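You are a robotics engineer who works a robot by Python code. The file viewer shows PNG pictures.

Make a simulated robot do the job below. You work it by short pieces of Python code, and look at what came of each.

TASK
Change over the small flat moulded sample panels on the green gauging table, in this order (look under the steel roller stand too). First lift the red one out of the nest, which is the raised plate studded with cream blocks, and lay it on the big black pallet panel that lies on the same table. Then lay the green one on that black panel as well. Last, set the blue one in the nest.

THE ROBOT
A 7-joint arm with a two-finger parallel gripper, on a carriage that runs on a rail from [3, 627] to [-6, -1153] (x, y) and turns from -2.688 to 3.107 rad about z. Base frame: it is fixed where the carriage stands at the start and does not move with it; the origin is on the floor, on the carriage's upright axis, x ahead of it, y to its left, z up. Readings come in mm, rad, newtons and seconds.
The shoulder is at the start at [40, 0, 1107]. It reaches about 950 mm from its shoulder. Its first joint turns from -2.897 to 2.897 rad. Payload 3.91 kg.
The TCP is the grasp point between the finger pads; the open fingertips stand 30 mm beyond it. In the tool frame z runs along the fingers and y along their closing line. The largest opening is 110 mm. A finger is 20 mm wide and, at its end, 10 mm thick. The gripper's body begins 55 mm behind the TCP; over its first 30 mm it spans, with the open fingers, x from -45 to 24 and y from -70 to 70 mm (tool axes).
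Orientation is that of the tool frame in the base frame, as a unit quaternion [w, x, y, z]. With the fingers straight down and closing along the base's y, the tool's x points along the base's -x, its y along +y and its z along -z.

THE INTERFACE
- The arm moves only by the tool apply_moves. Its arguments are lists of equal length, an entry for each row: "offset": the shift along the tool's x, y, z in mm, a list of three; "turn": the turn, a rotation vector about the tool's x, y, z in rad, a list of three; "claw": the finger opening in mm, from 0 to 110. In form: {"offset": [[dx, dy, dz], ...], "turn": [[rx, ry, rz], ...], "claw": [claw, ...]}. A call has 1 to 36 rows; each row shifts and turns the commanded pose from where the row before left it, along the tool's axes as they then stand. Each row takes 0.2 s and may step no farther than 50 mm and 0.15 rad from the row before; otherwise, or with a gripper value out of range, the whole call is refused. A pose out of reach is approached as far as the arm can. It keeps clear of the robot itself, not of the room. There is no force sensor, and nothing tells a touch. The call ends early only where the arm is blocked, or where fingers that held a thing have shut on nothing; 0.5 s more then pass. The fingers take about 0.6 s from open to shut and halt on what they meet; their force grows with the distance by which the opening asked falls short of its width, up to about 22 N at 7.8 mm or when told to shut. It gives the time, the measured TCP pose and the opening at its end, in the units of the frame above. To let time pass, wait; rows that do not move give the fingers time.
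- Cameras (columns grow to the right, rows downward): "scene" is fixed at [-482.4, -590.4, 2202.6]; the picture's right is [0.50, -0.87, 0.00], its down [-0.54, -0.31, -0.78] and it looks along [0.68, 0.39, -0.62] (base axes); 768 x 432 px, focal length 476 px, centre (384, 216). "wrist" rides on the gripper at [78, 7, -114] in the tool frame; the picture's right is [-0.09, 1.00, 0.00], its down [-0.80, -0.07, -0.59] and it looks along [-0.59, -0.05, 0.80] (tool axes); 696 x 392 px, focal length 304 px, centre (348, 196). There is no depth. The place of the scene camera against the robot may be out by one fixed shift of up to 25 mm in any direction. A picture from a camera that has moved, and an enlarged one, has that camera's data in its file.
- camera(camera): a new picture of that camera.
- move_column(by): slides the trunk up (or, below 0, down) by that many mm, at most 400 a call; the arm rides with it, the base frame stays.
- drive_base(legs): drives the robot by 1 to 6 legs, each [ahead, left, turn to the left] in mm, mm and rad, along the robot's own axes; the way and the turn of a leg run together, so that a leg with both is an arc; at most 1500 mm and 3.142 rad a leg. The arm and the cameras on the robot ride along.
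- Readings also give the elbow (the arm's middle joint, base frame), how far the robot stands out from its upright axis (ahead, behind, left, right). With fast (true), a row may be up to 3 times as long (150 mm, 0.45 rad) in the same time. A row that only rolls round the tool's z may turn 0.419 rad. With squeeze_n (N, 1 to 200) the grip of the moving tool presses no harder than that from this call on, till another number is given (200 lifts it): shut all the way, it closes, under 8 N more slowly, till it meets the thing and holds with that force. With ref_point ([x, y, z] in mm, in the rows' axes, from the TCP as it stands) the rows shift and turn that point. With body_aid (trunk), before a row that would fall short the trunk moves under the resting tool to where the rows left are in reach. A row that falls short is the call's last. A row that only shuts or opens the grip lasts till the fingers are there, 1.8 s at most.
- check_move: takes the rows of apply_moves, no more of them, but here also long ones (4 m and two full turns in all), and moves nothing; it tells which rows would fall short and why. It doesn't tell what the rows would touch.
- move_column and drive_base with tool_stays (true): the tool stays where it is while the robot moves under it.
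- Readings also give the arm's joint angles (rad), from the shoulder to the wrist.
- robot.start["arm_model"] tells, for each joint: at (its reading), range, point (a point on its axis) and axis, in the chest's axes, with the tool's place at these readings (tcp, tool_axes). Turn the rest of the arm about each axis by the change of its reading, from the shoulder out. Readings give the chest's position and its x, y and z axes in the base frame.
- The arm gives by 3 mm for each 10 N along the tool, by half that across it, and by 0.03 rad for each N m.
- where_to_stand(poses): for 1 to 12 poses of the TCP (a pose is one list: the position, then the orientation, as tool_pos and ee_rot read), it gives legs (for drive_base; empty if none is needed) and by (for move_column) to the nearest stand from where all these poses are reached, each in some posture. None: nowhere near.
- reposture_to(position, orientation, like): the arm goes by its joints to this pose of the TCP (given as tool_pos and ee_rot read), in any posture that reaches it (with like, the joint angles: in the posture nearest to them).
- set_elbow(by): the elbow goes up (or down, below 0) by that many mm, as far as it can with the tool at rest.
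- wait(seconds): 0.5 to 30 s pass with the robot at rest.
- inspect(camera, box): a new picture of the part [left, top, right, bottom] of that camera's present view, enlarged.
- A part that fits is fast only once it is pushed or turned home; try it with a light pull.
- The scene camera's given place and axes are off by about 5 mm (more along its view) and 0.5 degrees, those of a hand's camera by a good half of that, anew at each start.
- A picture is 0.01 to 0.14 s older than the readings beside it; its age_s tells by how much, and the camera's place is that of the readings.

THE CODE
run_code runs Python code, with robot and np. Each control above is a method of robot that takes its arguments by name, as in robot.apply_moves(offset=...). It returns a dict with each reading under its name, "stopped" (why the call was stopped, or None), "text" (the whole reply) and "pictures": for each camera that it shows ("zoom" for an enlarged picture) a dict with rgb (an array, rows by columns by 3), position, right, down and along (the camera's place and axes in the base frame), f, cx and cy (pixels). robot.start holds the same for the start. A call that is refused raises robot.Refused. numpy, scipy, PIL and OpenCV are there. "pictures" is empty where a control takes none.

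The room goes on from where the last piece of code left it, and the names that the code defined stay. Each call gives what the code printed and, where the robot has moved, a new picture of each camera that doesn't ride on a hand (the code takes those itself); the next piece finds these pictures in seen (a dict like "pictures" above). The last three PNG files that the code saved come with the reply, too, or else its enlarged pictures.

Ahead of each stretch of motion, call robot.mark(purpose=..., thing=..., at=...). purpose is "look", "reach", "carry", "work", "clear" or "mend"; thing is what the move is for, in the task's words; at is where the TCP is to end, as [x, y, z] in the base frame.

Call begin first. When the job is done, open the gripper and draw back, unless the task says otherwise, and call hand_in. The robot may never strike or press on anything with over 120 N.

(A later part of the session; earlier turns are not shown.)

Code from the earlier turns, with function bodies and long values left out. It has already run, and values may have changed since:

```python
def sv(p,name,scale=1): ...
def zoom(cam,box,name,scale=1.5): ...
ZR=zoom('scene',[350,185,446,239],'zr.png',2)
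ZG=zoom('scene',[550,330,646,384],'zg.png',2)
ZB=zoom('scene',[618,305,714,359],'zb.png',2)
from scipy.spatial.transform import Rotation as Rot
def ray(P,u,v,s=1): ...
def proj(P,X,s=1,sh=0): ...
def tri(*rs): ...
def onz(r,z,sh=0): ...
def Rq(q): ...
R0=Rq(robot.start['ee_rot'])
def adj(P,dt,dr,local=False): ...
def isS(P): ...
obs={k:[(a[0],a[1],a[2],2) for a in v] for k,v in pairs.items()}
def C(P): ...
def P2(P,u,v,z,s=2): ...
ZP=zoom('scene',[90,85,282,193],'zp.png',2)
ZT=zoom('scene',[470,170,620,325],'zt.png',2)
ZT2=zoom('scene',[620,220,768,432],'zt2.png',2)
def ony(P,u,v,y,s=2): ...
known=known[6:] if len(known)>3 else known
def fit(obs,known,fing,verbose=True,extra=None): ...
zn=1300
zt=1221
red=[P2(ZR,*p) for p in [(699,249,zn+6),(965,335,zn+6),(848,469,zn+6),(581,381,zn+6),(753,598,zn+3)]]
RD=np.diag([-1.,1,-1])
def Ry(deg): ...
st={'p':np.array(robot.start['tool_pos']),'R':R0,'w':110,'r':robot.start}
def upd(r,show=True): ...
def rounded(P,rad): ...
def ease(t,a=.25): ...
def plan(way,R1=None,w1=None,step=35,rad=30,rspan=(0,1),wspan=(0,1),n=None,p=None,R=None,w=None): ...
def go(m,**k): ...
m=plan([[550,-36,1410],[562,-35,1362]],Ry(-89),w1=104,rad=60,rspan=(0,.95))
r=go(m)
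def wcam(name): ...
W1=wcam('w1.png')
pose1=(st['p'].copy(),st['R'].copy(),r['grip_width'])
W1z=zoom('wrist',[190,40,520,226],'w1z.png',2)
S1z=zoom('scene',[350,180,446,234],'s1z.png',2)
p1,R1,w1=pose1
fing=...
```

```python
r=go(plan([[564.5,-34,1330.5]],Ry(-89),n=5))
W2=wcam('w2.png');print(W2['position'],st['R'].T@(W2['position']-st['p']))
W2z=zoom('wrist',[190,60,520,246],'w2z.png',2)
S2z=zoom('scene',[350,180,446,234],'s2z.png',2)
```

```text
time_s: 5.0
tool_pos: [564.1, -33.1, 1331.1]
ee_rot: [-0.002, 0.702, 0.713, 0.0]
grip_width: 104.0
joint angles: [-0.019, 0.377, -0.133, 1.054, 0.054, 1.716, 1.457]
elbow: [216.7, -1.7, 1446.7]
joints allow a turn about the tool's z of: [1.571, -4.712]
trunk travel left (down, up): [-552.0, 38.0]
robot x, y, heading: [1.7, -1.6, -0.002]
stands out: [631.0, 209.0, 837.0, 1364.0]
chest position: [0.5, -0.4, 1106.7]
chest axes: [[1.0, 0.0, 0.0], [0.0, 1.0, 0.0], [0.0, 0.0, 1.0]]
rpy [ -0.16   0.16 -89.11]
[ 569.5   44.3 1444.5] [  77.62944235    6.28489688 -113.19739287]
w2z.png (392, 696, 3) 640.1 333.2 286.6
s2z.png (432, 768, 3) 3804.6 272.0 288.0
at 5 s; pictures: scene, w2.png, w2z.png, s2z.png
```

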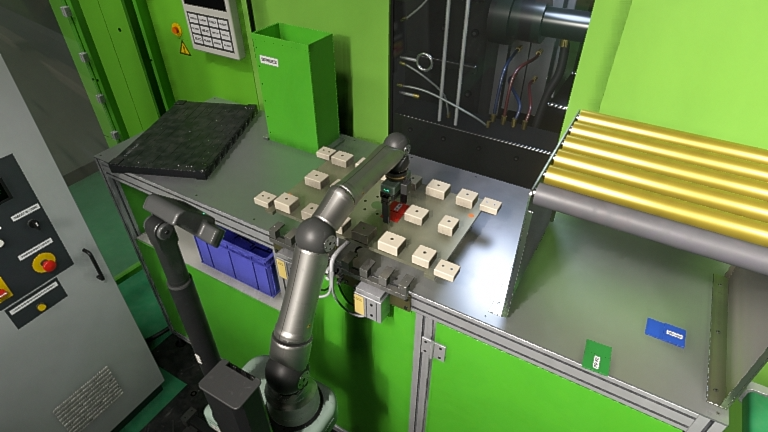

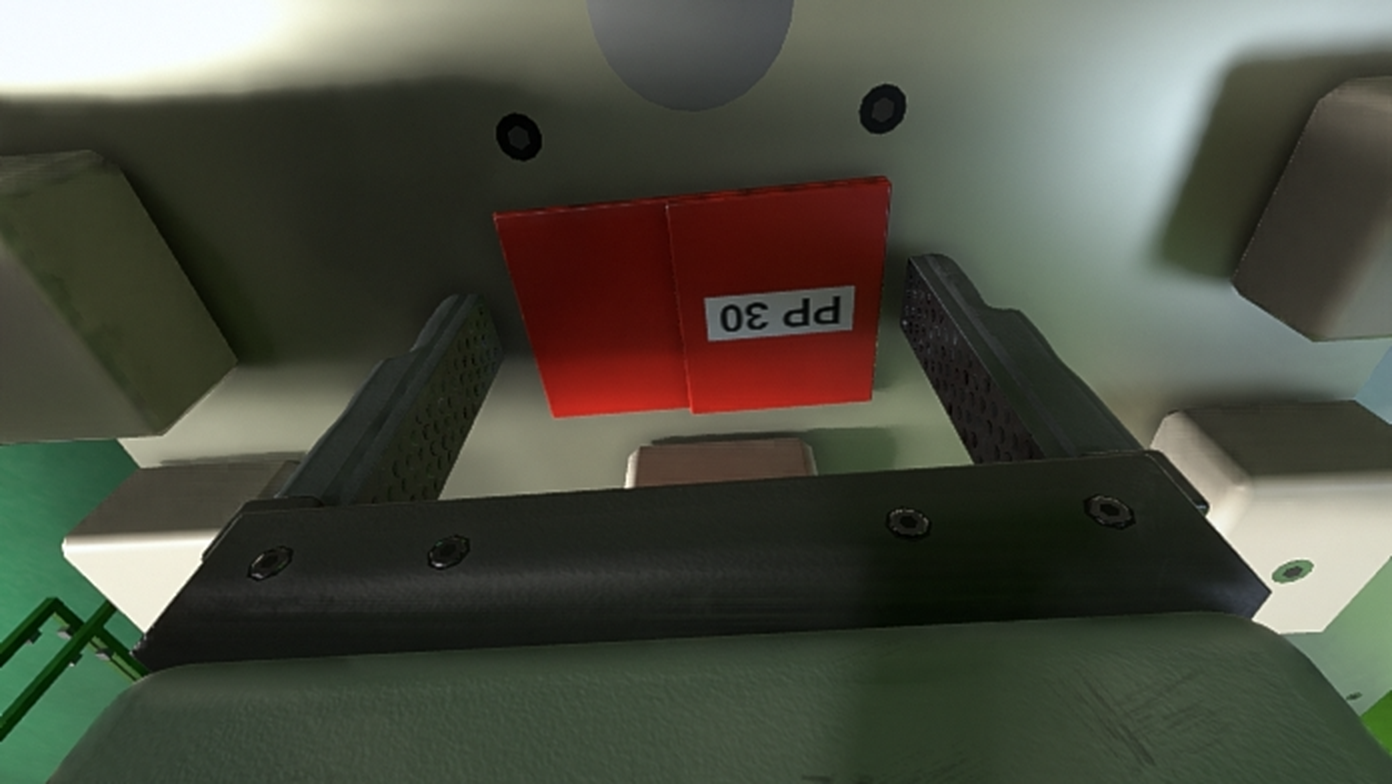

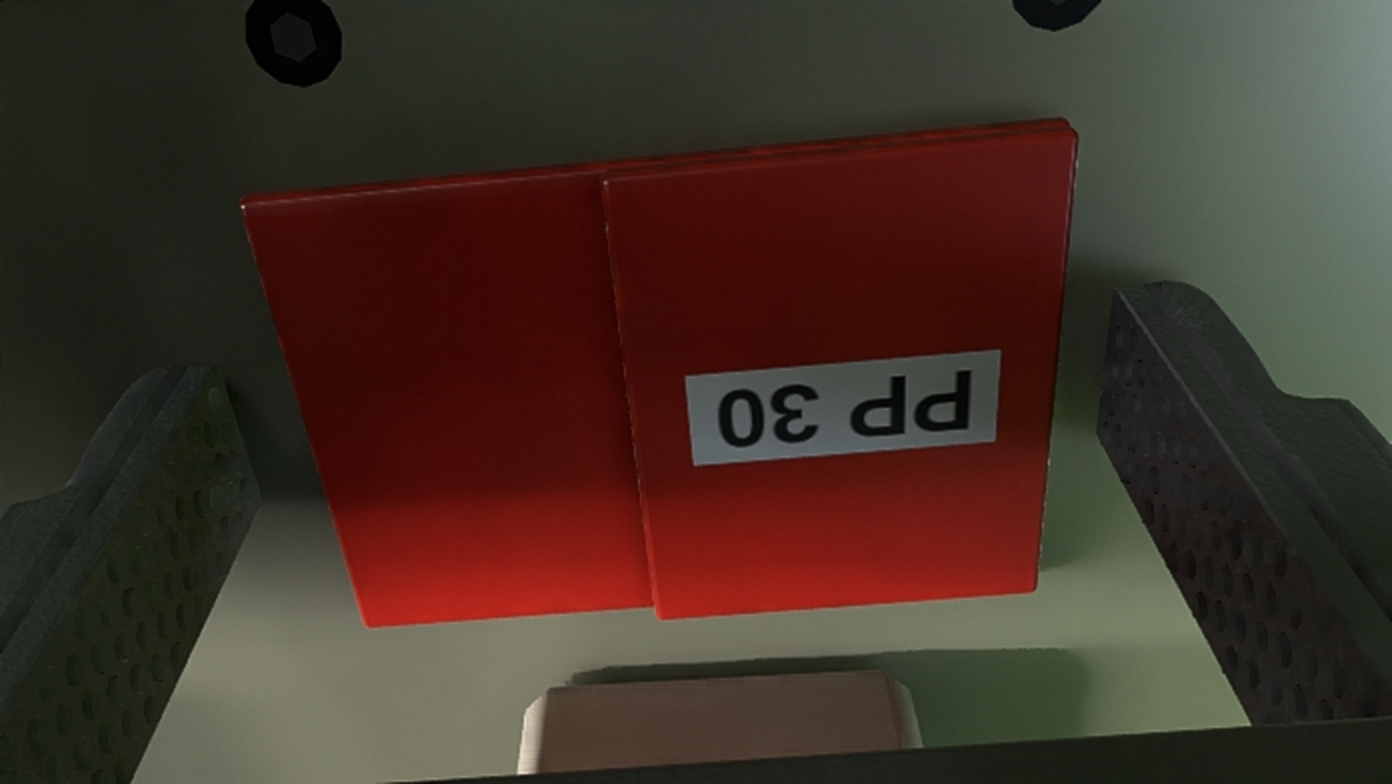

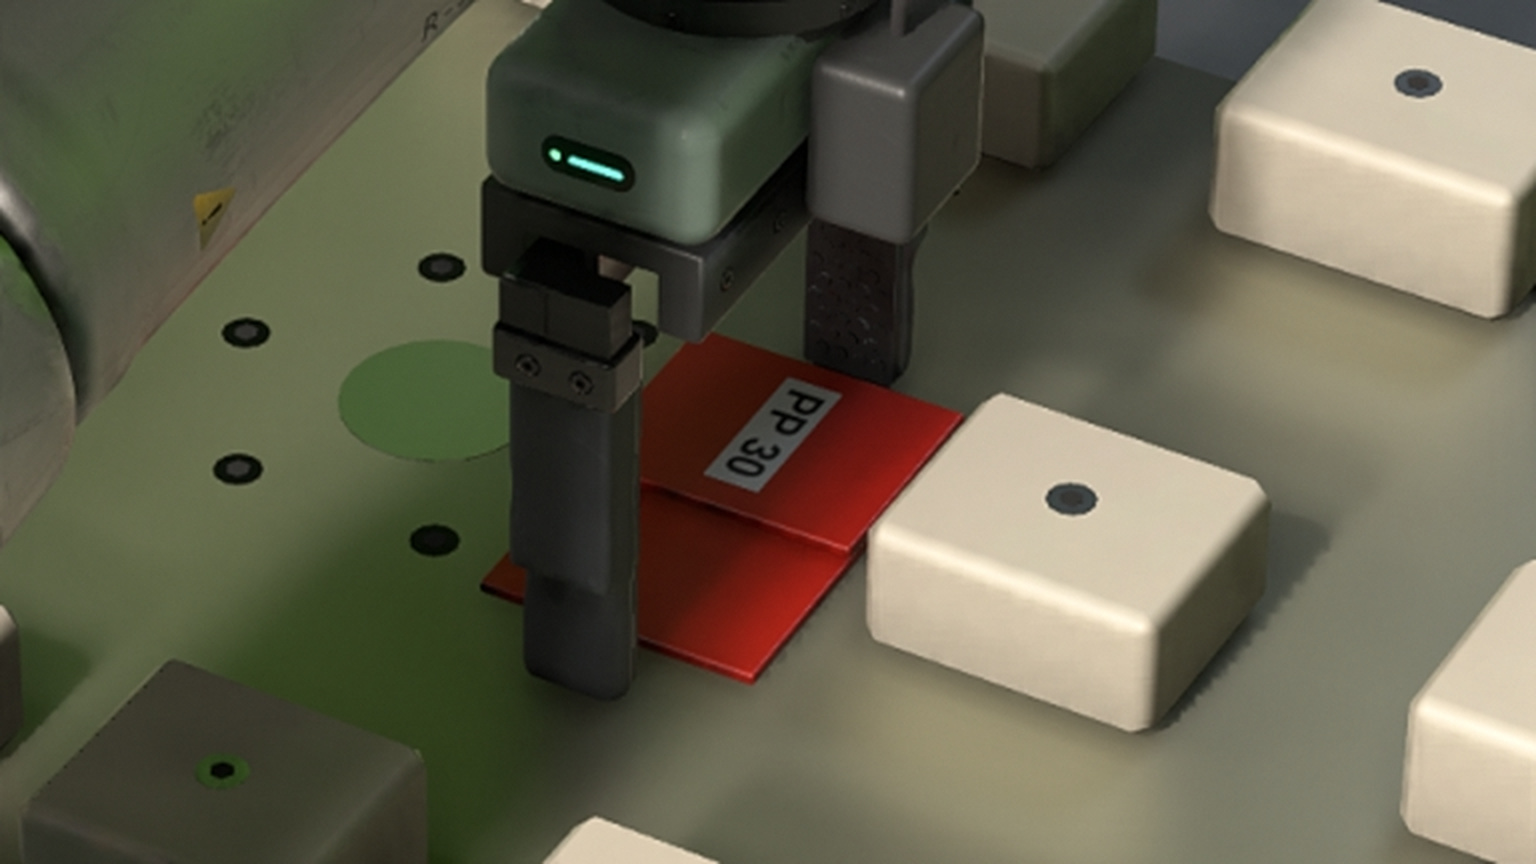

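```python
def T(a,b): return tri(ray(C(a[0]),a[1],a[2],2),ray(C(b[0]),b[1],b[2],2))
print('tip',T((W2z,1114,289),(S2z,804,357)),T((W2z,1096,436),(S2z,891,386)))
print('bolt',T((W2z,293,38),(S2z,434,540)),T((W2,882,109),(ZR,633,254)))
print('label',T((W2z,1001,350),(S2z,788,377)),T((W2z,995,441),(S2z,842,394)),T((W2z,684,376),(S2z,704,475)))
print('thin',T((W2z,367,628),(S2z,753,677)))
```

```text
tip (array([ 616.1,  -22.9, 1300.5]), [0.7, 0.7]) (array([ 616.5,  -42.4, 1300.4]), [0.6, 0.6])
bolt (array([ 528.5,   11.2, 1300.5]), [0.6, 0.6]) (array([ 606.4,   11. , 1300.1]), [0.7, 0.7])
label (array([ 602.3,  -26.8, 1306.1]), [0.5, 0.5]) (array([ 602.5,  -38.7, 1306.2]), [0.6, 0.6]) (array([ 566.2,  -27.6, 1306. ]), [0.7, 0.7])
thin (array([ 520.2,  -64. , 1302.6]), [0.4, 0.4])
at 5 s; pictures: none, as the robot has not moved
```

```python
def grip(w,**k):
    return go(dict(offset=[[0,0,0]],turn=[[0,0,0]],claw=[w]),**k)
r=grip(77)
W3=wcam('w3.png')
```

```text
time_s: 5.6
tool_pos: [563.9, -33.0, 1331.0]
ee_rot: [0.002, 0.702, 0.712, 0.0]
grip_width: 89.1
joint angles: [-0.023, 0.374, -0.134, 1.059, 0.045, 1.709, 1.459]
elbow: [213.2, -0.3, 1444.7]
joints allow a turn about the tool's z of: [1.571, -4.712]
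trunk travel left (down, up): [-552.0, 38.0]
robot x, y, heading: [1.7, -1.6, -0.002]
stands out: [623.0, 209.0, 837.0, 1364.0]
chest position: [0.5, -0.4, 1106.7]
chest axes: [[1.0, 0.0, 0.0], [0.0, 1.0, 0.0], [0.0, 0.0, 1.0]]
rpy [  0.16  -0.16 -89.19]
at 6 s; pictures: scene, w3.png
```

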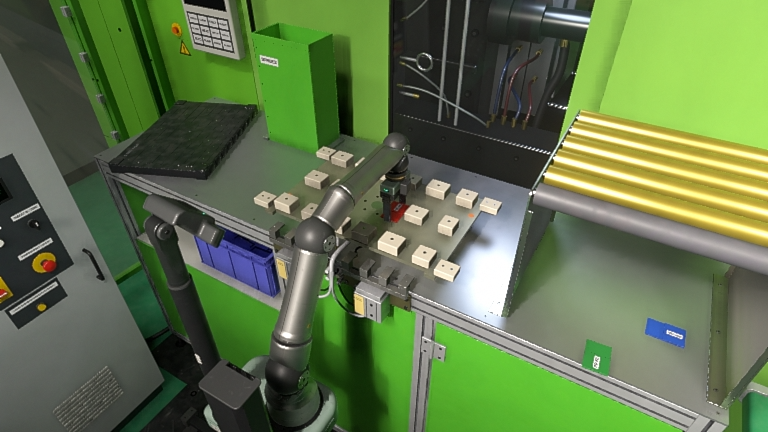

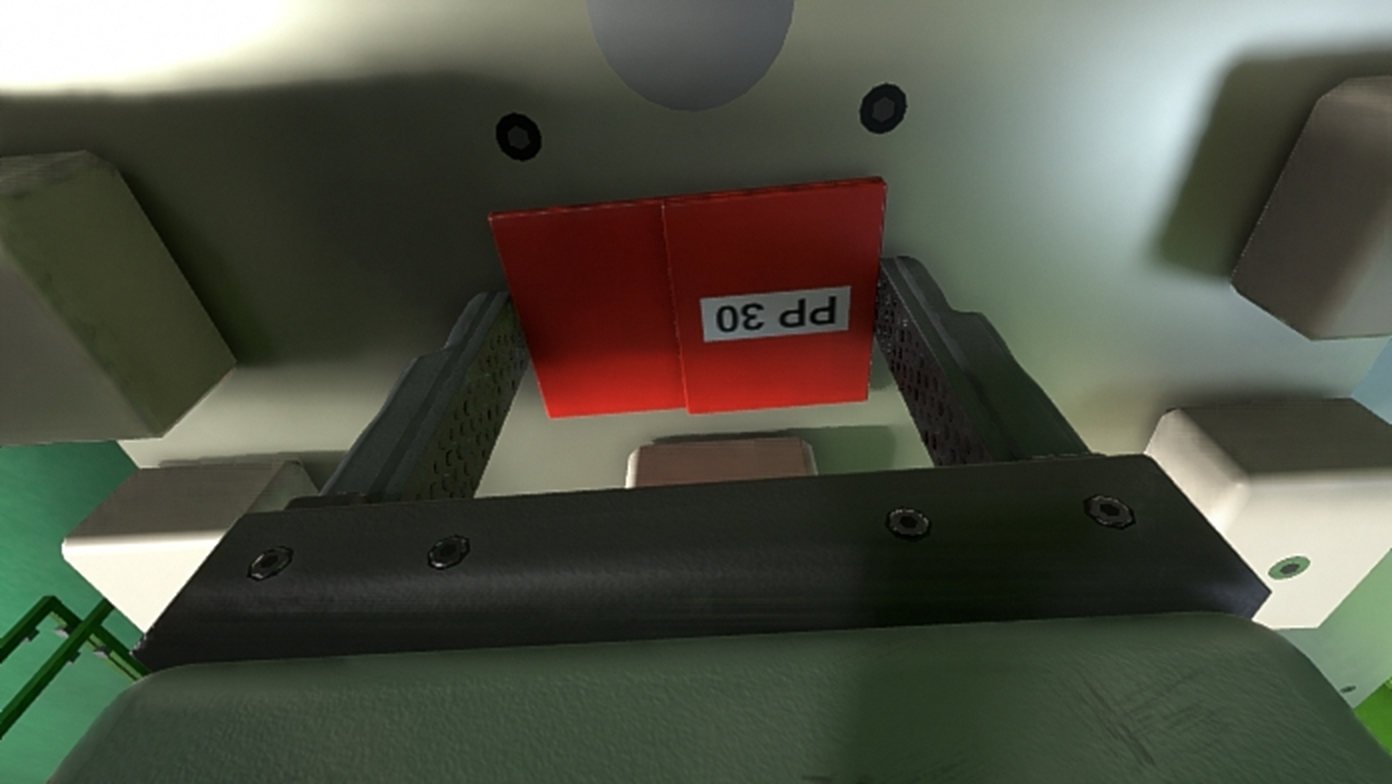

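```python
b=P2(ZP,935,762,1221);print(b)
pal=[P2(ZP,*p,1261) for p in[(912,690),(146,630),(709,124),(1333,160),(798,373)]];print(pal)
U=(pal[3]-pal[0]);U/=np.linalg.norm(U);V=np.array([-U[1],U[0],0]);pang=np.degrees(np.arctan2(U[1],U[0]));print(pang)
tr_=pal[0]+U*105+V*200;tg_=pal[0]+U*105+V*90;print(tr_,tg_)
robot.mark(purpose='carry',thing='red sample panel',at=[float(tr_[0]),float(tr_[1]),1292])
m=plan([[564,-32,1385],[490,10,1400]],Ry(-80),rad=35,rspan=(.4,1),step=28)
print(robot.check_move(**m)['text'],plan.poses)
r=go(m)
W4=wcam('w4.png')
```

```text
[ 473.8  710.5 1221. ]
[array([ 472.6,  711. , 1261. ]), array([ 330.5, 1058.2, 1261. ]), array([ 845.2, 1267.8, 1261. ]), array([ 990.3,  922.8, 1261. ]), array([ 658.9,  989.6, 1261. ])]
22.250316470913965
[ 494.05078741  935.86632411 1261.        ] [ 535.70269766  834.05709873 1261.        ]
every row is in reach [array([ 564.,  -33., 1338.]), array([ 563.,  -32., 1359.]), array([ 554.,  -27., 1381.]), array([ 535.,  -16., 1391.]), array([ 514.,   -4., 1395.]), array([ 496.,    7., 1399.]), array([ 490.,   10., 1400.])]
time_s: 7.5
tool_pos: [490.1, 7.4, 1399.6]
ee_rot: [-0.001, 0.642, 0.767, -0.001]
grip_width: 89.1
joint angles: [-0.089, 0.206, -0.094, 1.093, 0.021, 1.845, 1.396]
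elbow: [155.3, 7.5, 1473.9]
joints allow a turn about the tool's z of: [1.571, -4.538]
trunk travel left (down, up): [-552.0, 38.0]
robot x, y, heading: [1.7, -1.6, -0.002]
stands out: [552.0, 209.0, 837.0, 1364.0]
chest position: [0.8, -0.5, 1106.7]
chest axes: [[1.0, 0.0, -0.0003], [0.0, 1.0, 0.0], [0.0003, 0.0, 1.0]]
rpy [-1.600e-01  1.000e-02 -7.986e+01]
at 7 s; pictures: scene, w4.png
```

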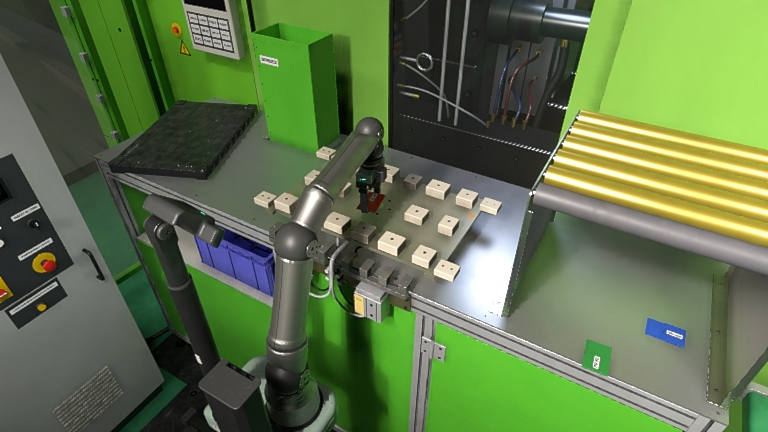

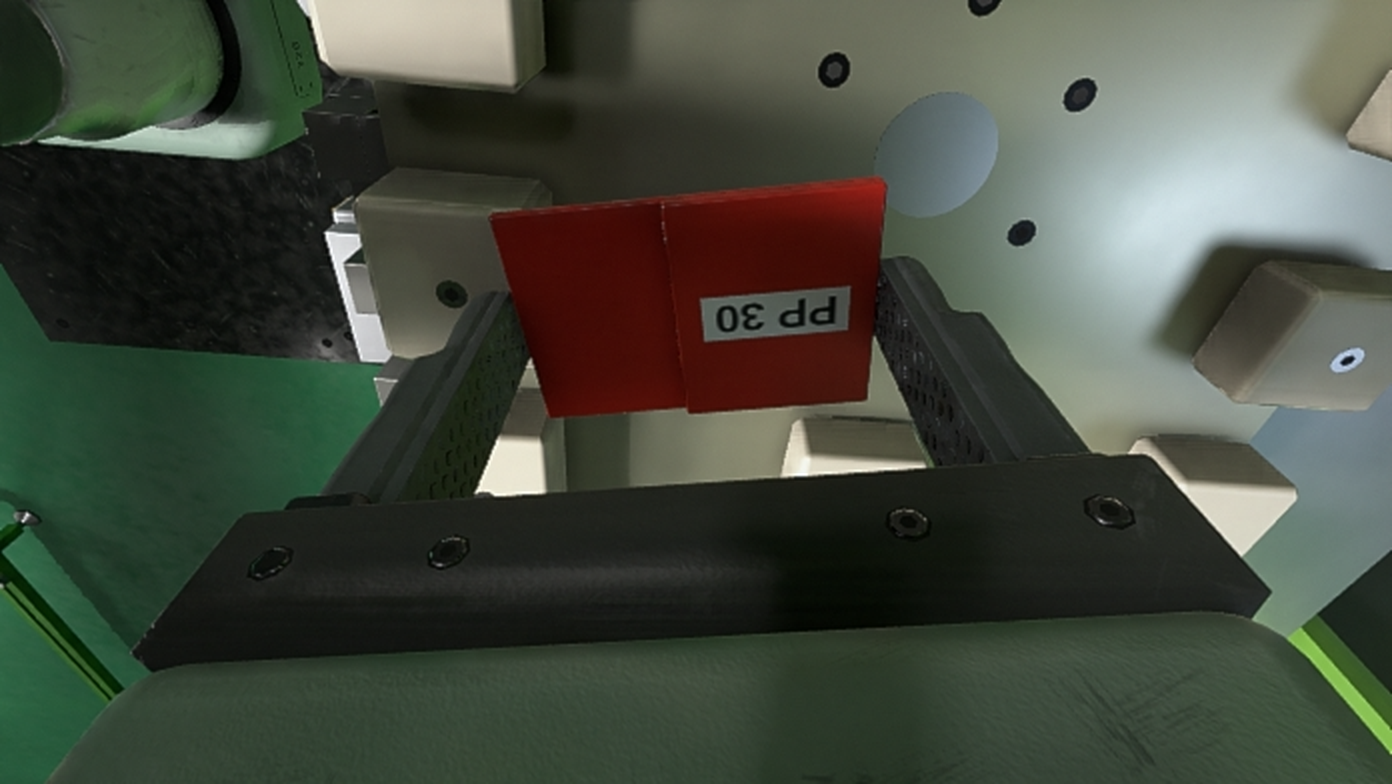

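```python
r=robot.drive_base(legs=[[3,600,0]]);upd(r)
W5=wcam('w5.png')
m=plan([[490,915,1345],[494,934,1322]],Ry(pang-90),rad=60)
print(robot.check_move(**m)['text'],plan.poses)
```

```text
time_s: 11.1
tool_pos: [493.6, 600.1, 1399.7]
ee_rot: [-0.001, 0.644, 0.765, -0.001]
grip_width: 89.1
joint angles: [-0.091, 0.206, -0.094, 1.093, 0.021, 1.845, 1.398]
elbow: [156.9, 599.4, 1471.0]
trunk travel left (down, up): [-552.0, 38.0]
robot x, y, heading: [3.6, 590.6, -0.008]
stands out: [551.0, 209.0, 243.0, 1958.0]
chest position: [3.5, 594.1, 1107.7]
chest axes: [[1.0, -0.0047, 0.0], [0.0047, 1.0, -0.0001], [0.0, 0.0001, 1.0]]
rpy [-1.600e-01  1.000e-02 -8.018e+01]
every row is in reach [array([ 494.,  605., 1399.]), array([ 493.,  619., 1396.]), array([ 493.,  642., 1392.]), array([ 493.,  673., 1387.]), array([ 492.,  706., 1381.]), array([ 492.,  738., 1376.]), array([ 492.,  771., 1370.]), array([ 491.,  803., 1364.]), array([ 491.,  836., 1359.]), array([ 491.,  868., 1353.]), array([ 491.,  899., 1345.]), array([ 492.,  920., 1335.]), array([ 493.,  931., 1326.]), array([ 494.,  934., 1322.])]
at 11 s; pictures: scene, w5.png
```

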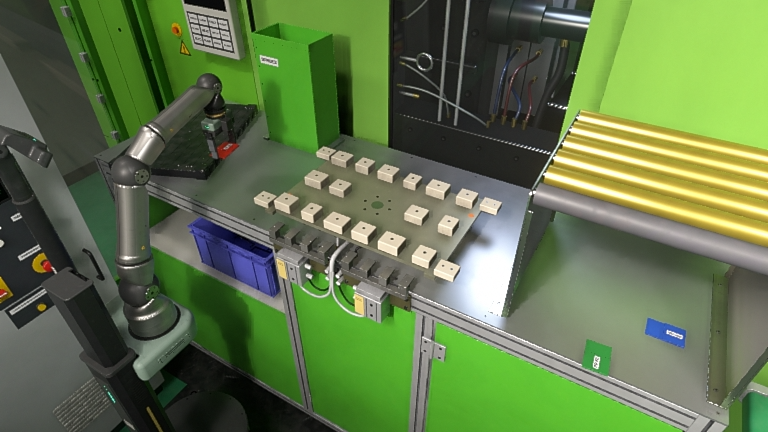

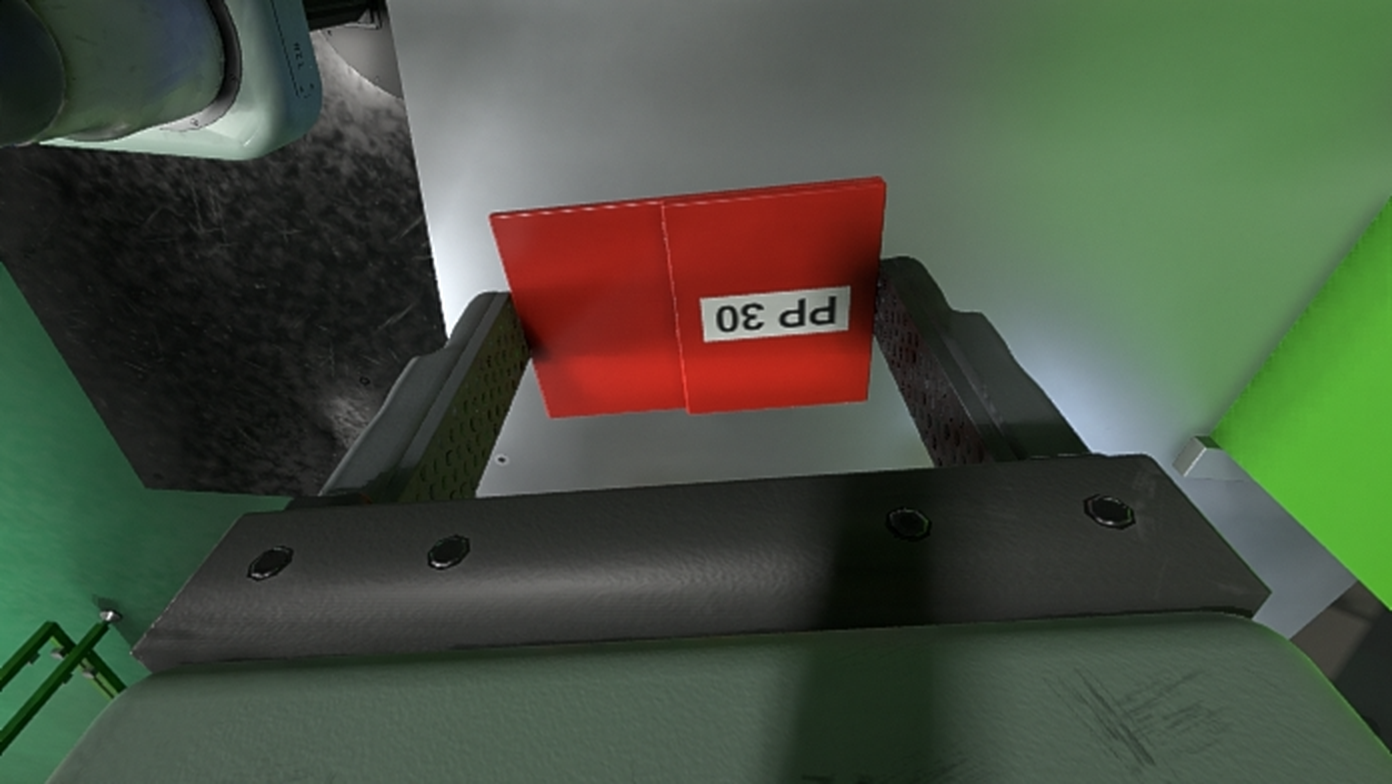

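```python
ZN=robot.inspect(camera='scene',box=[310,165,470,255])['pictures']['zoom']
ZP2=robot.inspect(camera='scene',box=[130,135,226,189])['pictures']['zoom']
r=go(m)
W6=wcam('w6.png');pose6=(st['p'].copy(),st['R'].copy(),r['grip_width'])
def bright(P,name,g=.5,s=2):
    a=(255*(P['rgb']/255.)**g).astype(np.uint8);sv({'rgb':a},name,s)
bright(W6,'w6.png',.6)
S6z=robot.inspect(camera='scene',box=[130,135,226,189])['pictures']['zoom'];bright(S6z,'s6z.png',.55)
```

```text
time_s: 14.3
tool_pos: [494.3, 934.1, 1322.7]
ee_rot: [-0.001, 0.557, 0.83, 0.002]
grip_width: 89.1
joint angles: [-0.593, 0.515, 0.113, 0.859, -0.056, 1.768, 1.859]
elbow: [221.2, 719.7, 1417.2]
joints allow a turn about the tool's z of: [1.222, -5.236]
trunk travel left (down, up): [-552.0, 38.0]
robot x, y, heading: [3.6, 591.0, -0.008]
stands out: [550.0, 209.0, 442.0, 1958.0]
chest position: [3.4, 594.3, 1107.7]
chest axes: [[1.0, -0.0047, 0.0001], [0.0047, 1.0, 0.0001], [-0.0001, -0.0001, 1.0]]
rpy [  0.13   0.22 -67.73]
at 14 s; pictures: scene, w6.png, s6z.png
```

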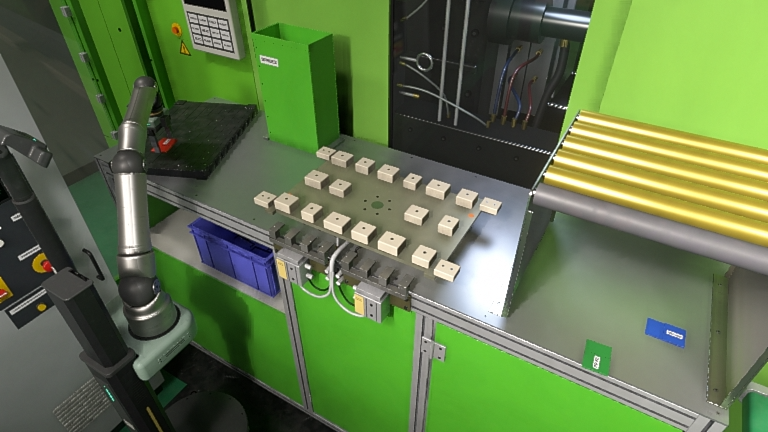

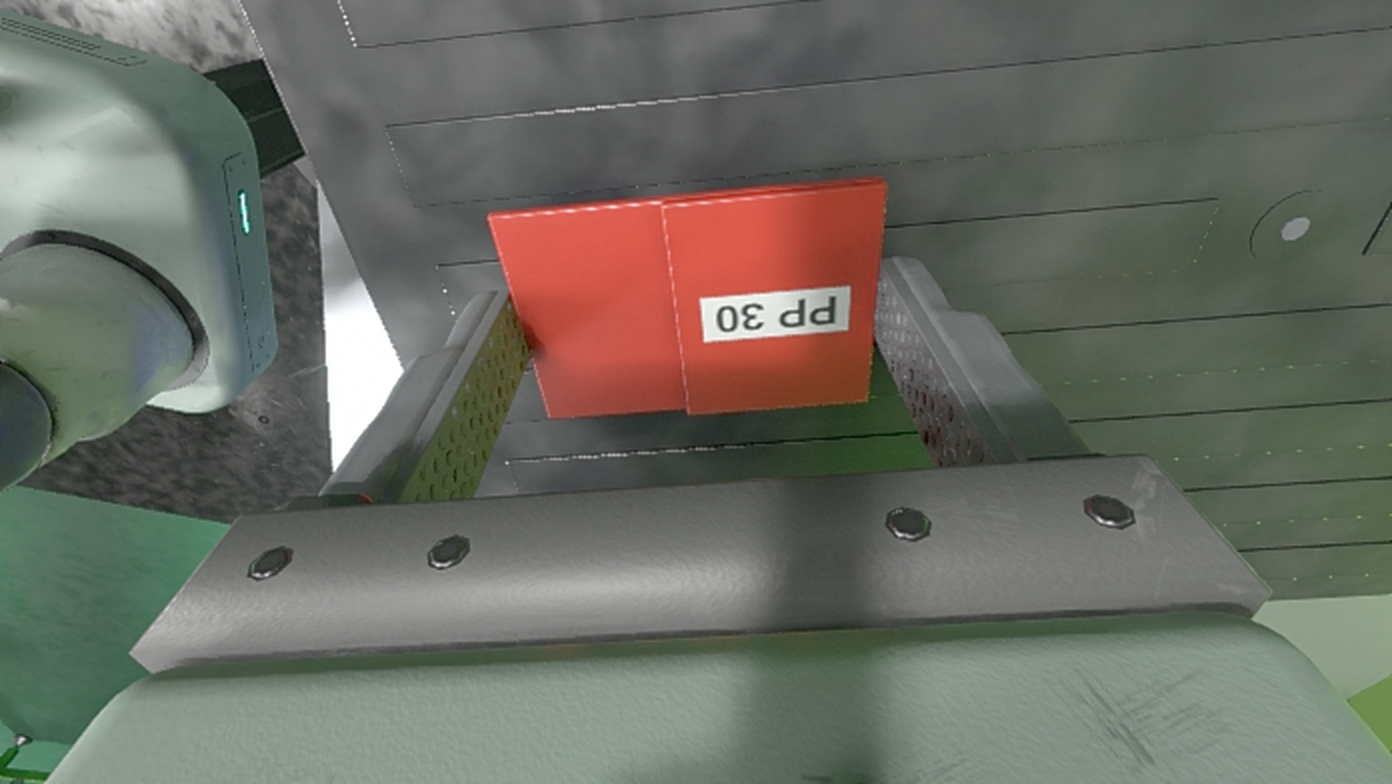

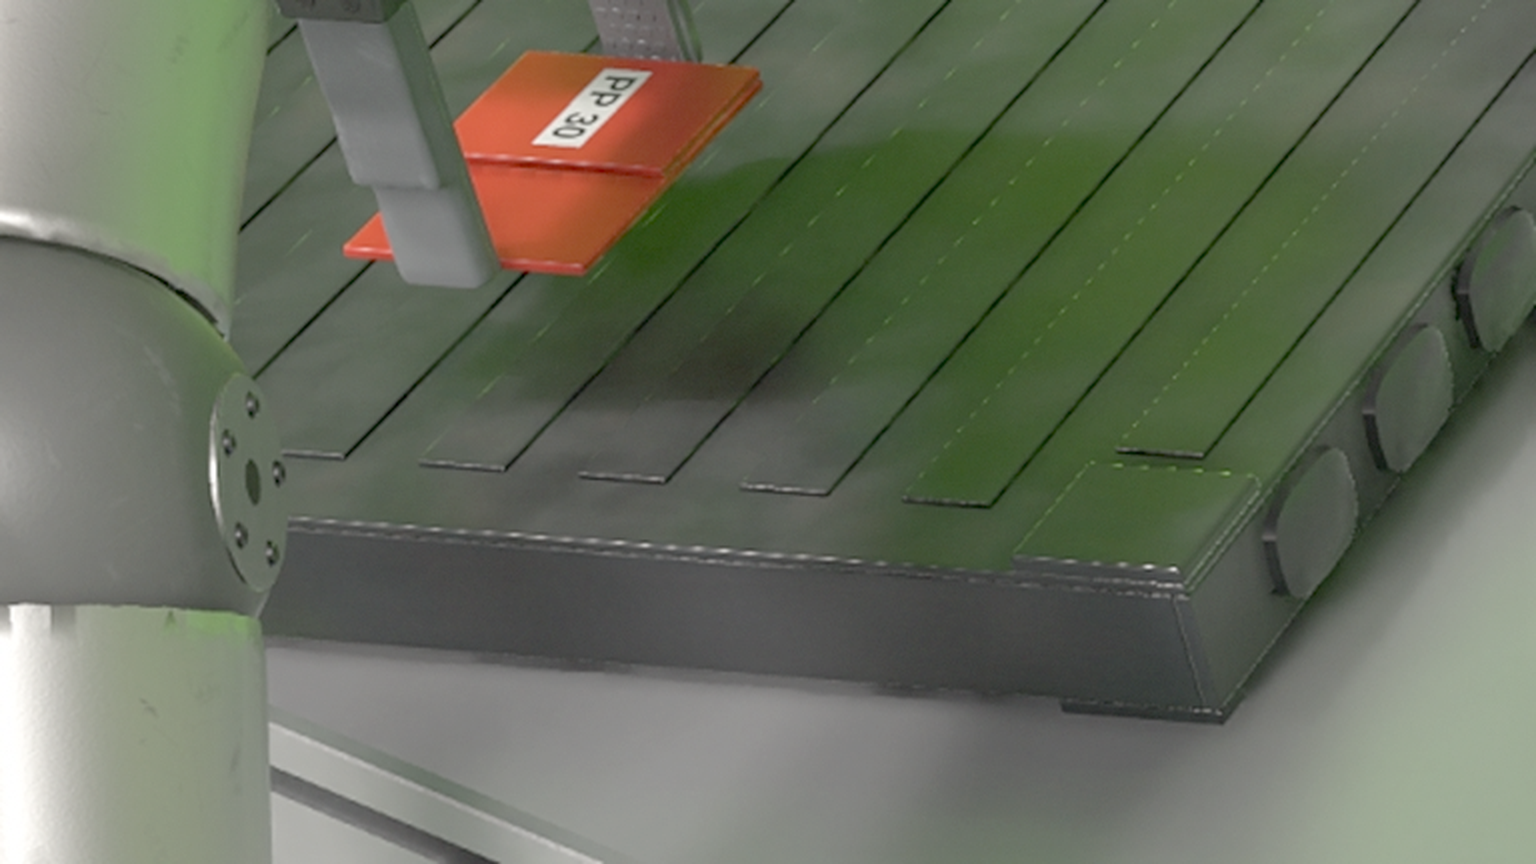

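```python
print('dot',T((W6,1295,229),(ZP,798,373)))
print('rib',T((W6,438,266),(S6z,420,461)),T((W6,506,462),(S6z,741,485)),T((W6,414,207),(S6z,345,455)))
print('label',T((W6,849,286),(S6z,604,68)),T((W6,848,330),(S6z,653,71)),T((W6,700,298),(S6z,531,144)))
print('thin',T((W6,550,418),(S6z,584,266)),T((W6,488,217),(S6z,343,249)))
```

```text
dot (array([ 661.4,  993.5, 1258.5]), [0.3, 0.3])
rib (array([ 421.1,  907.4, 1258.7]), [1.0, 1.0]) (array([ 450.4,  832.5, 1259.6]), [0.9, 0.9]) (array([ 413.8,  924.3, 1259.1]), [1.1, 1.1])
label (array([ 527.6,  953.4, 1298. ]), [0.8, 0.8]) (array([ 532.7,  942.2, 1297.9]), [0.7, 0.7]) (array([ 494.2,  939.7, 1297.6]), [0.7, 0.7])
thin (array([ 464.9,  888.5, 1294.1]), [0.9, 0.9]) (array([ 442. ,  943.6, 1294.3]), [0.8, 0.8])
at 14 s; pictures: none, as the robot has not moved
```

```python
r=go(plan([st['p']+[0,0,-33]],n=5))
W7=wcam('w7.png');bright(W7,'w7.png',.6);print(W7['position'],W6['position'])
S7z=robot.inspect(camera='scene',box=[130,135,226,189])['pictures']['zoom'];bright(S7z,'s7z.png',.55)
```

```text
time_s: 15.6
tool_pos: [494.3, 934.2, 1291.0]
ee_rot: [0.0, 0.557, 0.83, 0.001]
grip_width: 89.1
joint angles: [-0.586, 0.482, 0.112, 1.004, -0.051, 1.655, 1.859]
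elbow: [215.4, 713.4, 1424.3]
joints allow a turn about the tool's z of: [1.222, -5.236]
trunk travel left (down, up): [-552.0, 38.0]
robot x, y, heading: [3.6, 591.0, -0.008]
stands out: [550.0, 209.0, 442.0, 1958.0]
chest position: [3.3, 594.3, 1107.7]
chest axes: [[1.0, -0.0047, 0.0001], [0.0047, 1.0, 0.0001], [-0.0001, -0.0001, 1.0]]
rpy [ 1.000e-01  6.000e-02 -6.773e+01]
[ 470.  1008.1 1404.3] [ 471.2 1008.3 1436.6]
at 16 s; pictures: scene, w7.png, s7z.png
```

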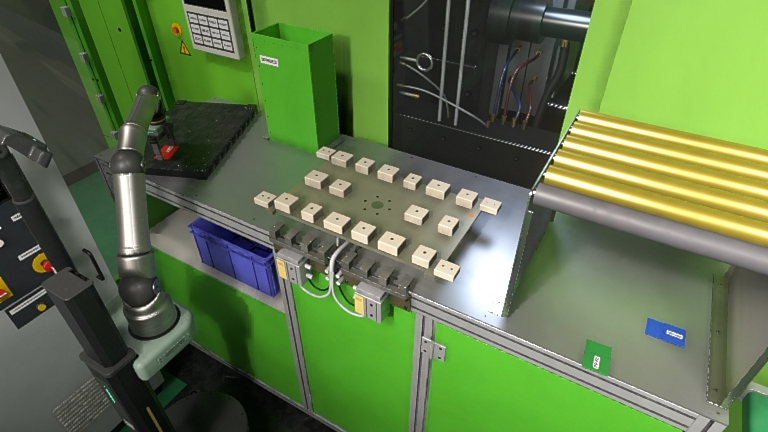

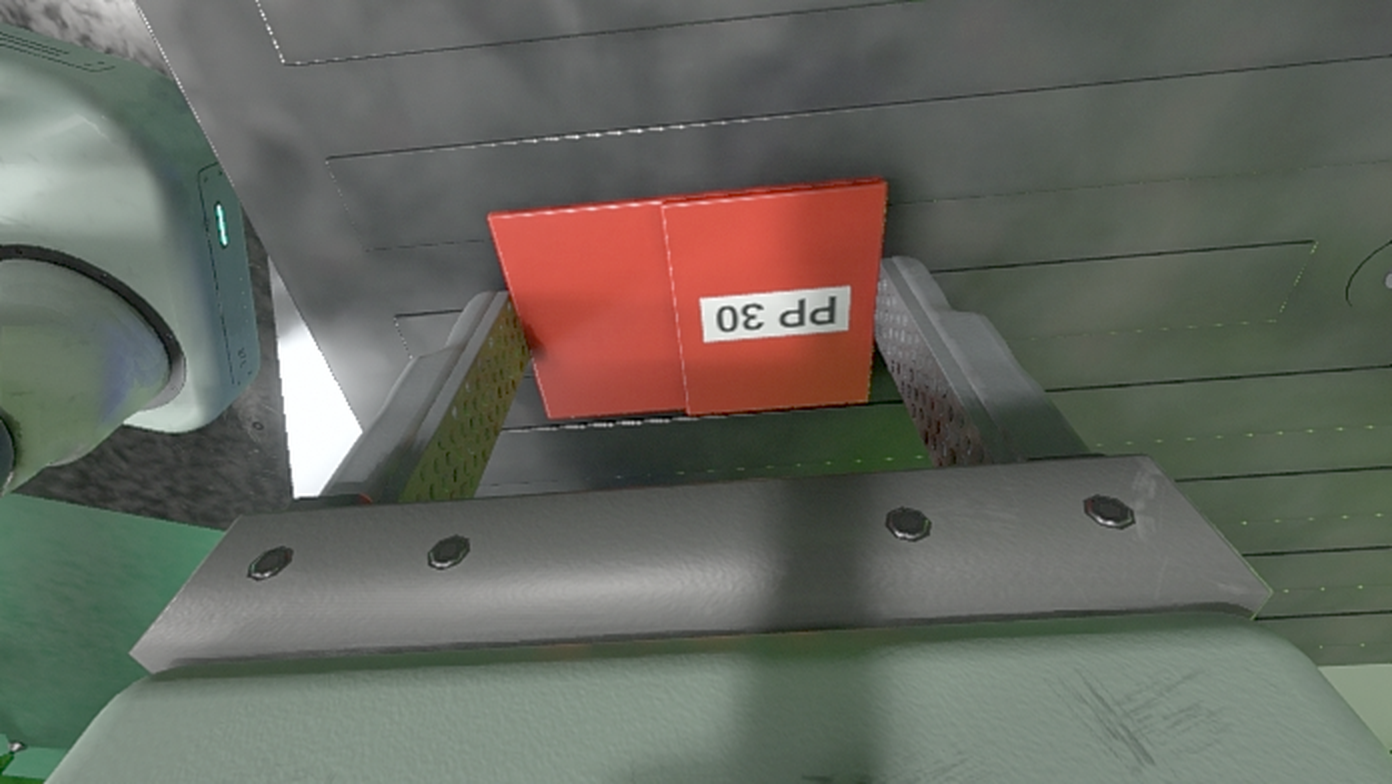

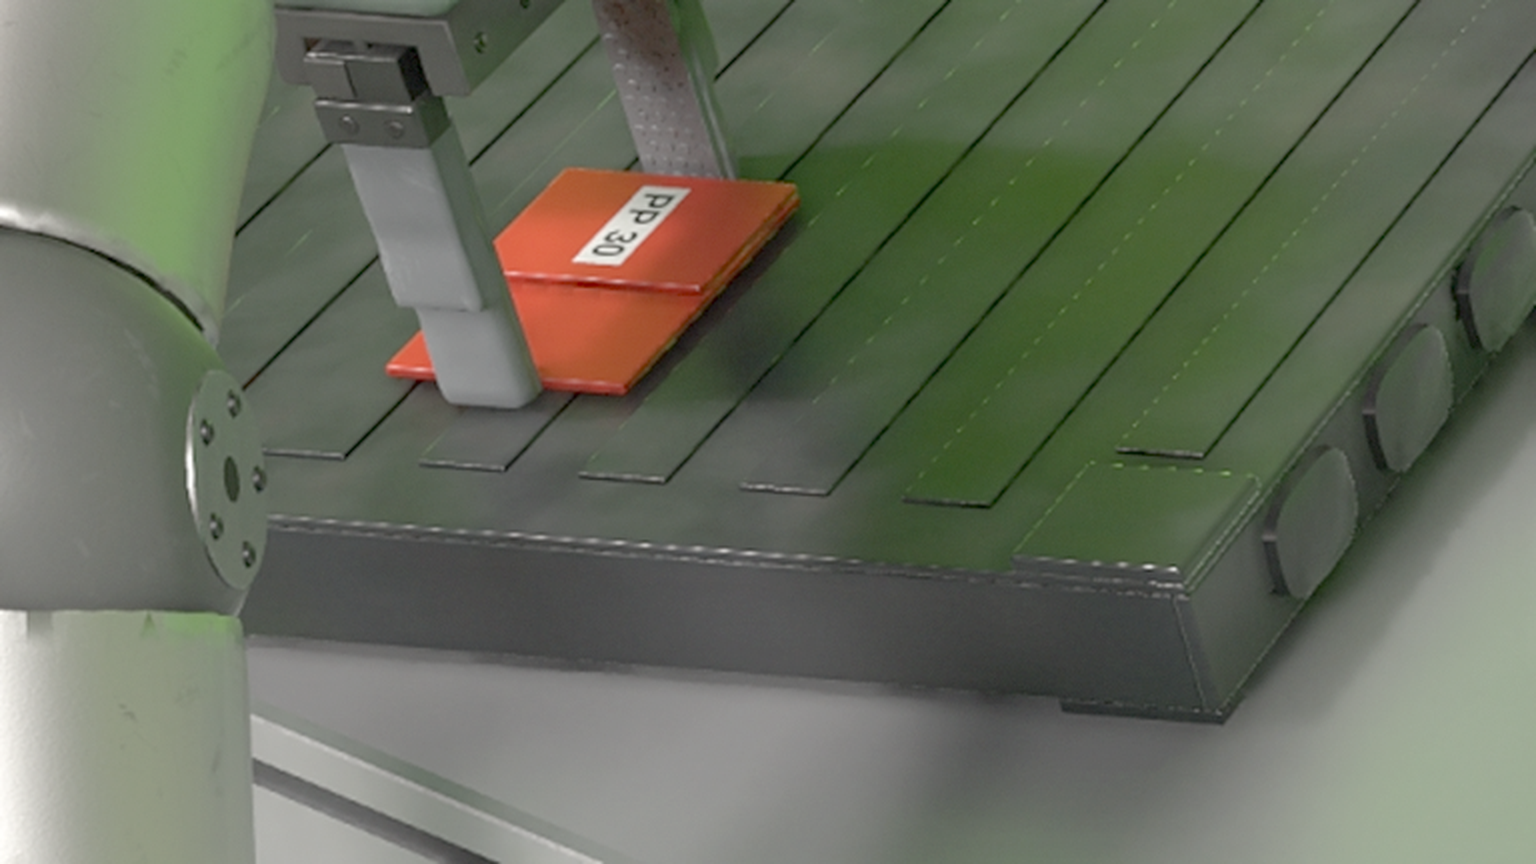

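```python
def cat(*ms): return {k:sum([m[k] for m in ms],[]) for k in('offset','turn','claw')}
def still(w): return dict(offset=[[0,0,0]],turn=[[0,0,0]],claw=[w])
robot.mark(purpose='clear',thing='red sample panel',at=[305,594,1375])
m=cat(still(102),plan([[492,931,1345],[305,594,1375]],Ry(3.7),w=102,w1=76,rad=35,rspan=(.2,1),wspan=(.5,.7),step=40))
print(robot.check_move(**m)['text'],plan.poses)
r=go(m)
S8z=robot.inspect(camera='scene',box=[130,135,226,189])['pictures']['zoom'];bright(S8z,'s8z.png',.7,1)
```

```text
every row is in reach [array([ 494.,  934., 1296.]), array([ 493.,  933., 1311.]), array([ 489.,  926., 1335.]), array([ 474.,  898., 1348.]), array([ 455.,  865., 1351.]), array([ 437.,  831., 1354.]), array([ 418.,  798., 1357.]), array([ 400.,  765., 1360.]), array([ 381.,  731., 1363.]), array([ 363.,  698., 1366.]), array([ 344.,  665., 1369.]), array([ 327.,  634., 1371.]), array([ 315.,  612., 1373.]), array([ 307.,  598., 1375.]), array([ 305.,  594., 1375.])]
time_s: 19.5
tool_pos: [303.5, 594.4, 1372.4]
ee_rot: [0.0, -0.032, 0.999, -0.001]
grip_width: 75.8
joint angles: [-0.307, -0.339, -0.194, 1.728, -0.066, 1.747, 0.044]
elbow: [-42.5, 560.0, 1477.6]
joints allow a turn about the tool's z of: [3.142, -3.84]
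trunk travel left (down, up): [-552.0, 38.0]
robot x, y, heading: [3.5, 591.0, -0.008]
stands out: [347.0, 209.0, 243.0, 1958.0]
chest position: [3.5, 594.5, 1107.7]
chest axes: [[1.0, -0.0047, 0.0], [0.0047, 1.0, -0.0001], [0.0, 0.0001, 1.0]]
rpy [-0.11  0.    3.67]
at 20 s; pictures: scene, s8z.png
```

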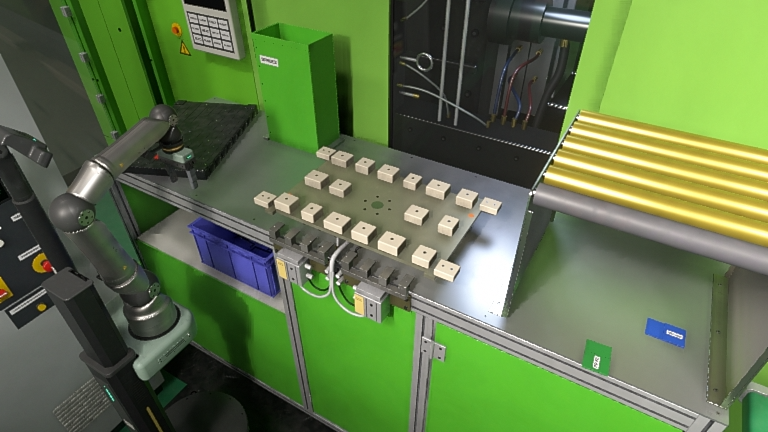

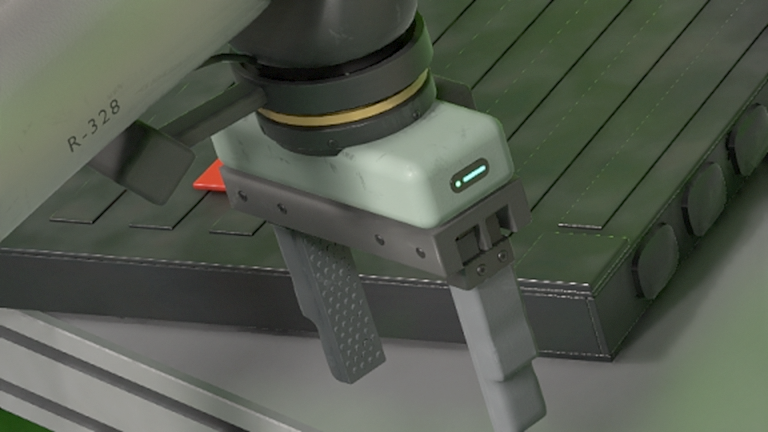

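```python
zt=1222
def onx(P,u,v,x,s=2):
    o,d=ray(C(P),u,v,s);return (o+d*(x-o[0])/d[0]).round(1)
a=P2(ZT2,1363,771,zt);print('right foot',a,'up',ony(ZT2,1536,567,a[1]))
a=P2(ZT,557,826,zt);print('left flange foot',a,'top',ony(ZT,699,237,a[1]),onx(ZT,699,237,a[0]))
a=P2(ZT,524,816,zt);print('left outer foot',a,'top',ony(ZT,681,130,a[1]),onx(ZT,681,130,a[0]))
for x in (400,420,440): print('roller silhouettes',onx(ZT,1000,282,x),onx(ZT,1000,145,x))
print(robot.where_to_stand(poses=[[380,-690,1252,0,0,1,0],[558,-826,1252,0,0,1,0]])['text'])
```

```text
right foot [ 397.  -961.9 1222. ] up [ 395.3 -961.9 1408.9]
left flange foot [ 402.4 -461.  1222. ] top [ 392.  -461.  1580.9] [ 402.4 -459.5 1573.4]
left outer foot [ 400.4 -445.5 1222. ] top [ 390.5 -445.5 1626.9] [ 400.4 -443.9 1620.2]
roller silhouettes [ 400.  -567.8 1596.2] [ 400.  -553.2 1653. ]
roller silhouettes [ 420.  -567.3 1582.1] [ 420.  -552.4 1640.3]
roller silhouettes [ 440.  -566.9 1568. ] [ 440.  -551.6 1627.5]
legs: [[-0.5, -1200.3, 0.0]]
by: 0.0
at 20 s; pictures: scene
```

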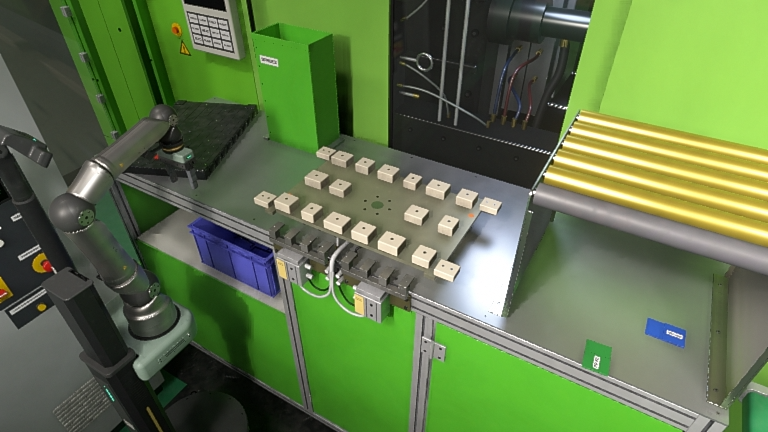

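```python
g=[P2(ZG,*p) for p in [(592,143,zt+3),(993,283,zt+3),(970,469,zt+6),(562,322,zt+6),(511,572,zt+6),(934,728,zt+6)]];print(g)
gc=(g[0]+g[1]+g[4]+g[5])/4;gd=(g[0]+g[1]-g[4]-g[5]);gd[2]=0;gd/=np.linalg.norm(gd);gang=np.degrees(np.arctan2(gd[1],gd[0]));gg=gc-gd*9;print(gc,gang,gg)
robot.mark(purpose='reach',thing='green sample panel',at=[float(gg[0]),float(gg[1]),1253])
r=robot.drive_base(legs=[[0,-1230,0]]);upd(r)
if r['stopped'] is None:
    m=plan([[gg[0]-8,gg[1]+5,1315],[gg[0],gg[1],1282]],Ry(gang),rad=40,step=30)
    print(robot.check_move(**m)['text'],plan.poses)
    r=go(m)
    W9=wcam('w9.png');pose9=(st['p'].copy(),st['R'].copy(),r['grip_width'])
    W9z=zoom('wrist',[190,40,520,226],'w9z.png',2)
    S9z=zoom('scene',[550,325,646,379],'s9z.png',2)
```

```text
[array([ 436.2, -656.7, 1225. ]), array([ 440. , -715.9, 1225. ]), array([ 400.2, -718.3, 1228. ]), array([ 396.6, -659.5, 1228. ]), array([ 347.2, -662.3, 1228. ]), array([ 351. , -721.5, 1228. ])]
[ 393.6 -689.1 1226.5] 3.600381287203131 [ 384.61776321 -689.66517445 1226.5       ]
time_s: 26.1
tool_pos: [297.9, -648.3, 1372.5]
ee_rot: [0.0, -0.032, 0.999, -0.001]
grip_width: 75.8
joint angles: [-0.307, -0.339, -0.194, 1.726, -0.066, 1.747, 0.044]
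elbow: [-51.4, -684.3, 1478.8]
trunk travel left (down, up): [-552.0, 38.0]
robot x, y, heading: [-4.5, -652.9, -0.002]
stands out: [347.0, 209.0, 1486.0, 714.0]
chest position: [-3.6, -649.5, 1107.1]
chest axes: [[1.0, -0.0047, -0.0001], [0.0047, 1.0, -0.0001], [0.0001, 0.0001, 1.0]]
rpy [-0.11  0.    3.67]
every row is in reach [array([ 303., -651., 1368.]), array([ 320., -658., 1356.]), array([ 339., -667., 1342.]), array([ 359., -676., 1327.]), array([ 374., -684., 1308.]), array([ 383., -689., 1289.]), array([ 385., -690., 1282.])]
time_s: 27.8
tool_pos: [384.9, -691.0, 1282.9]
ee_rot: [0.0, -0.032, 0.999, -0.001]
grip_width: 75.8
joint angles: [-0.26, -0.138, -0.326, 1.808, -0.045, 1.464, -0.126]
elbow: [25.6, -667.1, 1488.7]
joints allow a turn about the tool's z of: [3.142, -2.967]
trunk travel left (down, up): [-552.0, 38.0]
robot x, y, heading: [-4.5, -653.1, -0.002]
stands out: [434.0, 209.0, 1486.0, 714.0]
chest position: [-3.8, -649.8, 1107.1]
chest axes: [[1.0, -0.0047, 0.0], [0.0047, 1.0, 0.0], [0.0, 0.0, 1.0]]
rpy [-0.11  0.    3.67]
w9z.png (392, 696, 3) 640.1 333.2 328.8
s9z.png (432, 768, 3) 3804.6 -1328.0 -872.0
at 28 s; pictures: scene, w9.png, w9z.png, s9z.png
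```

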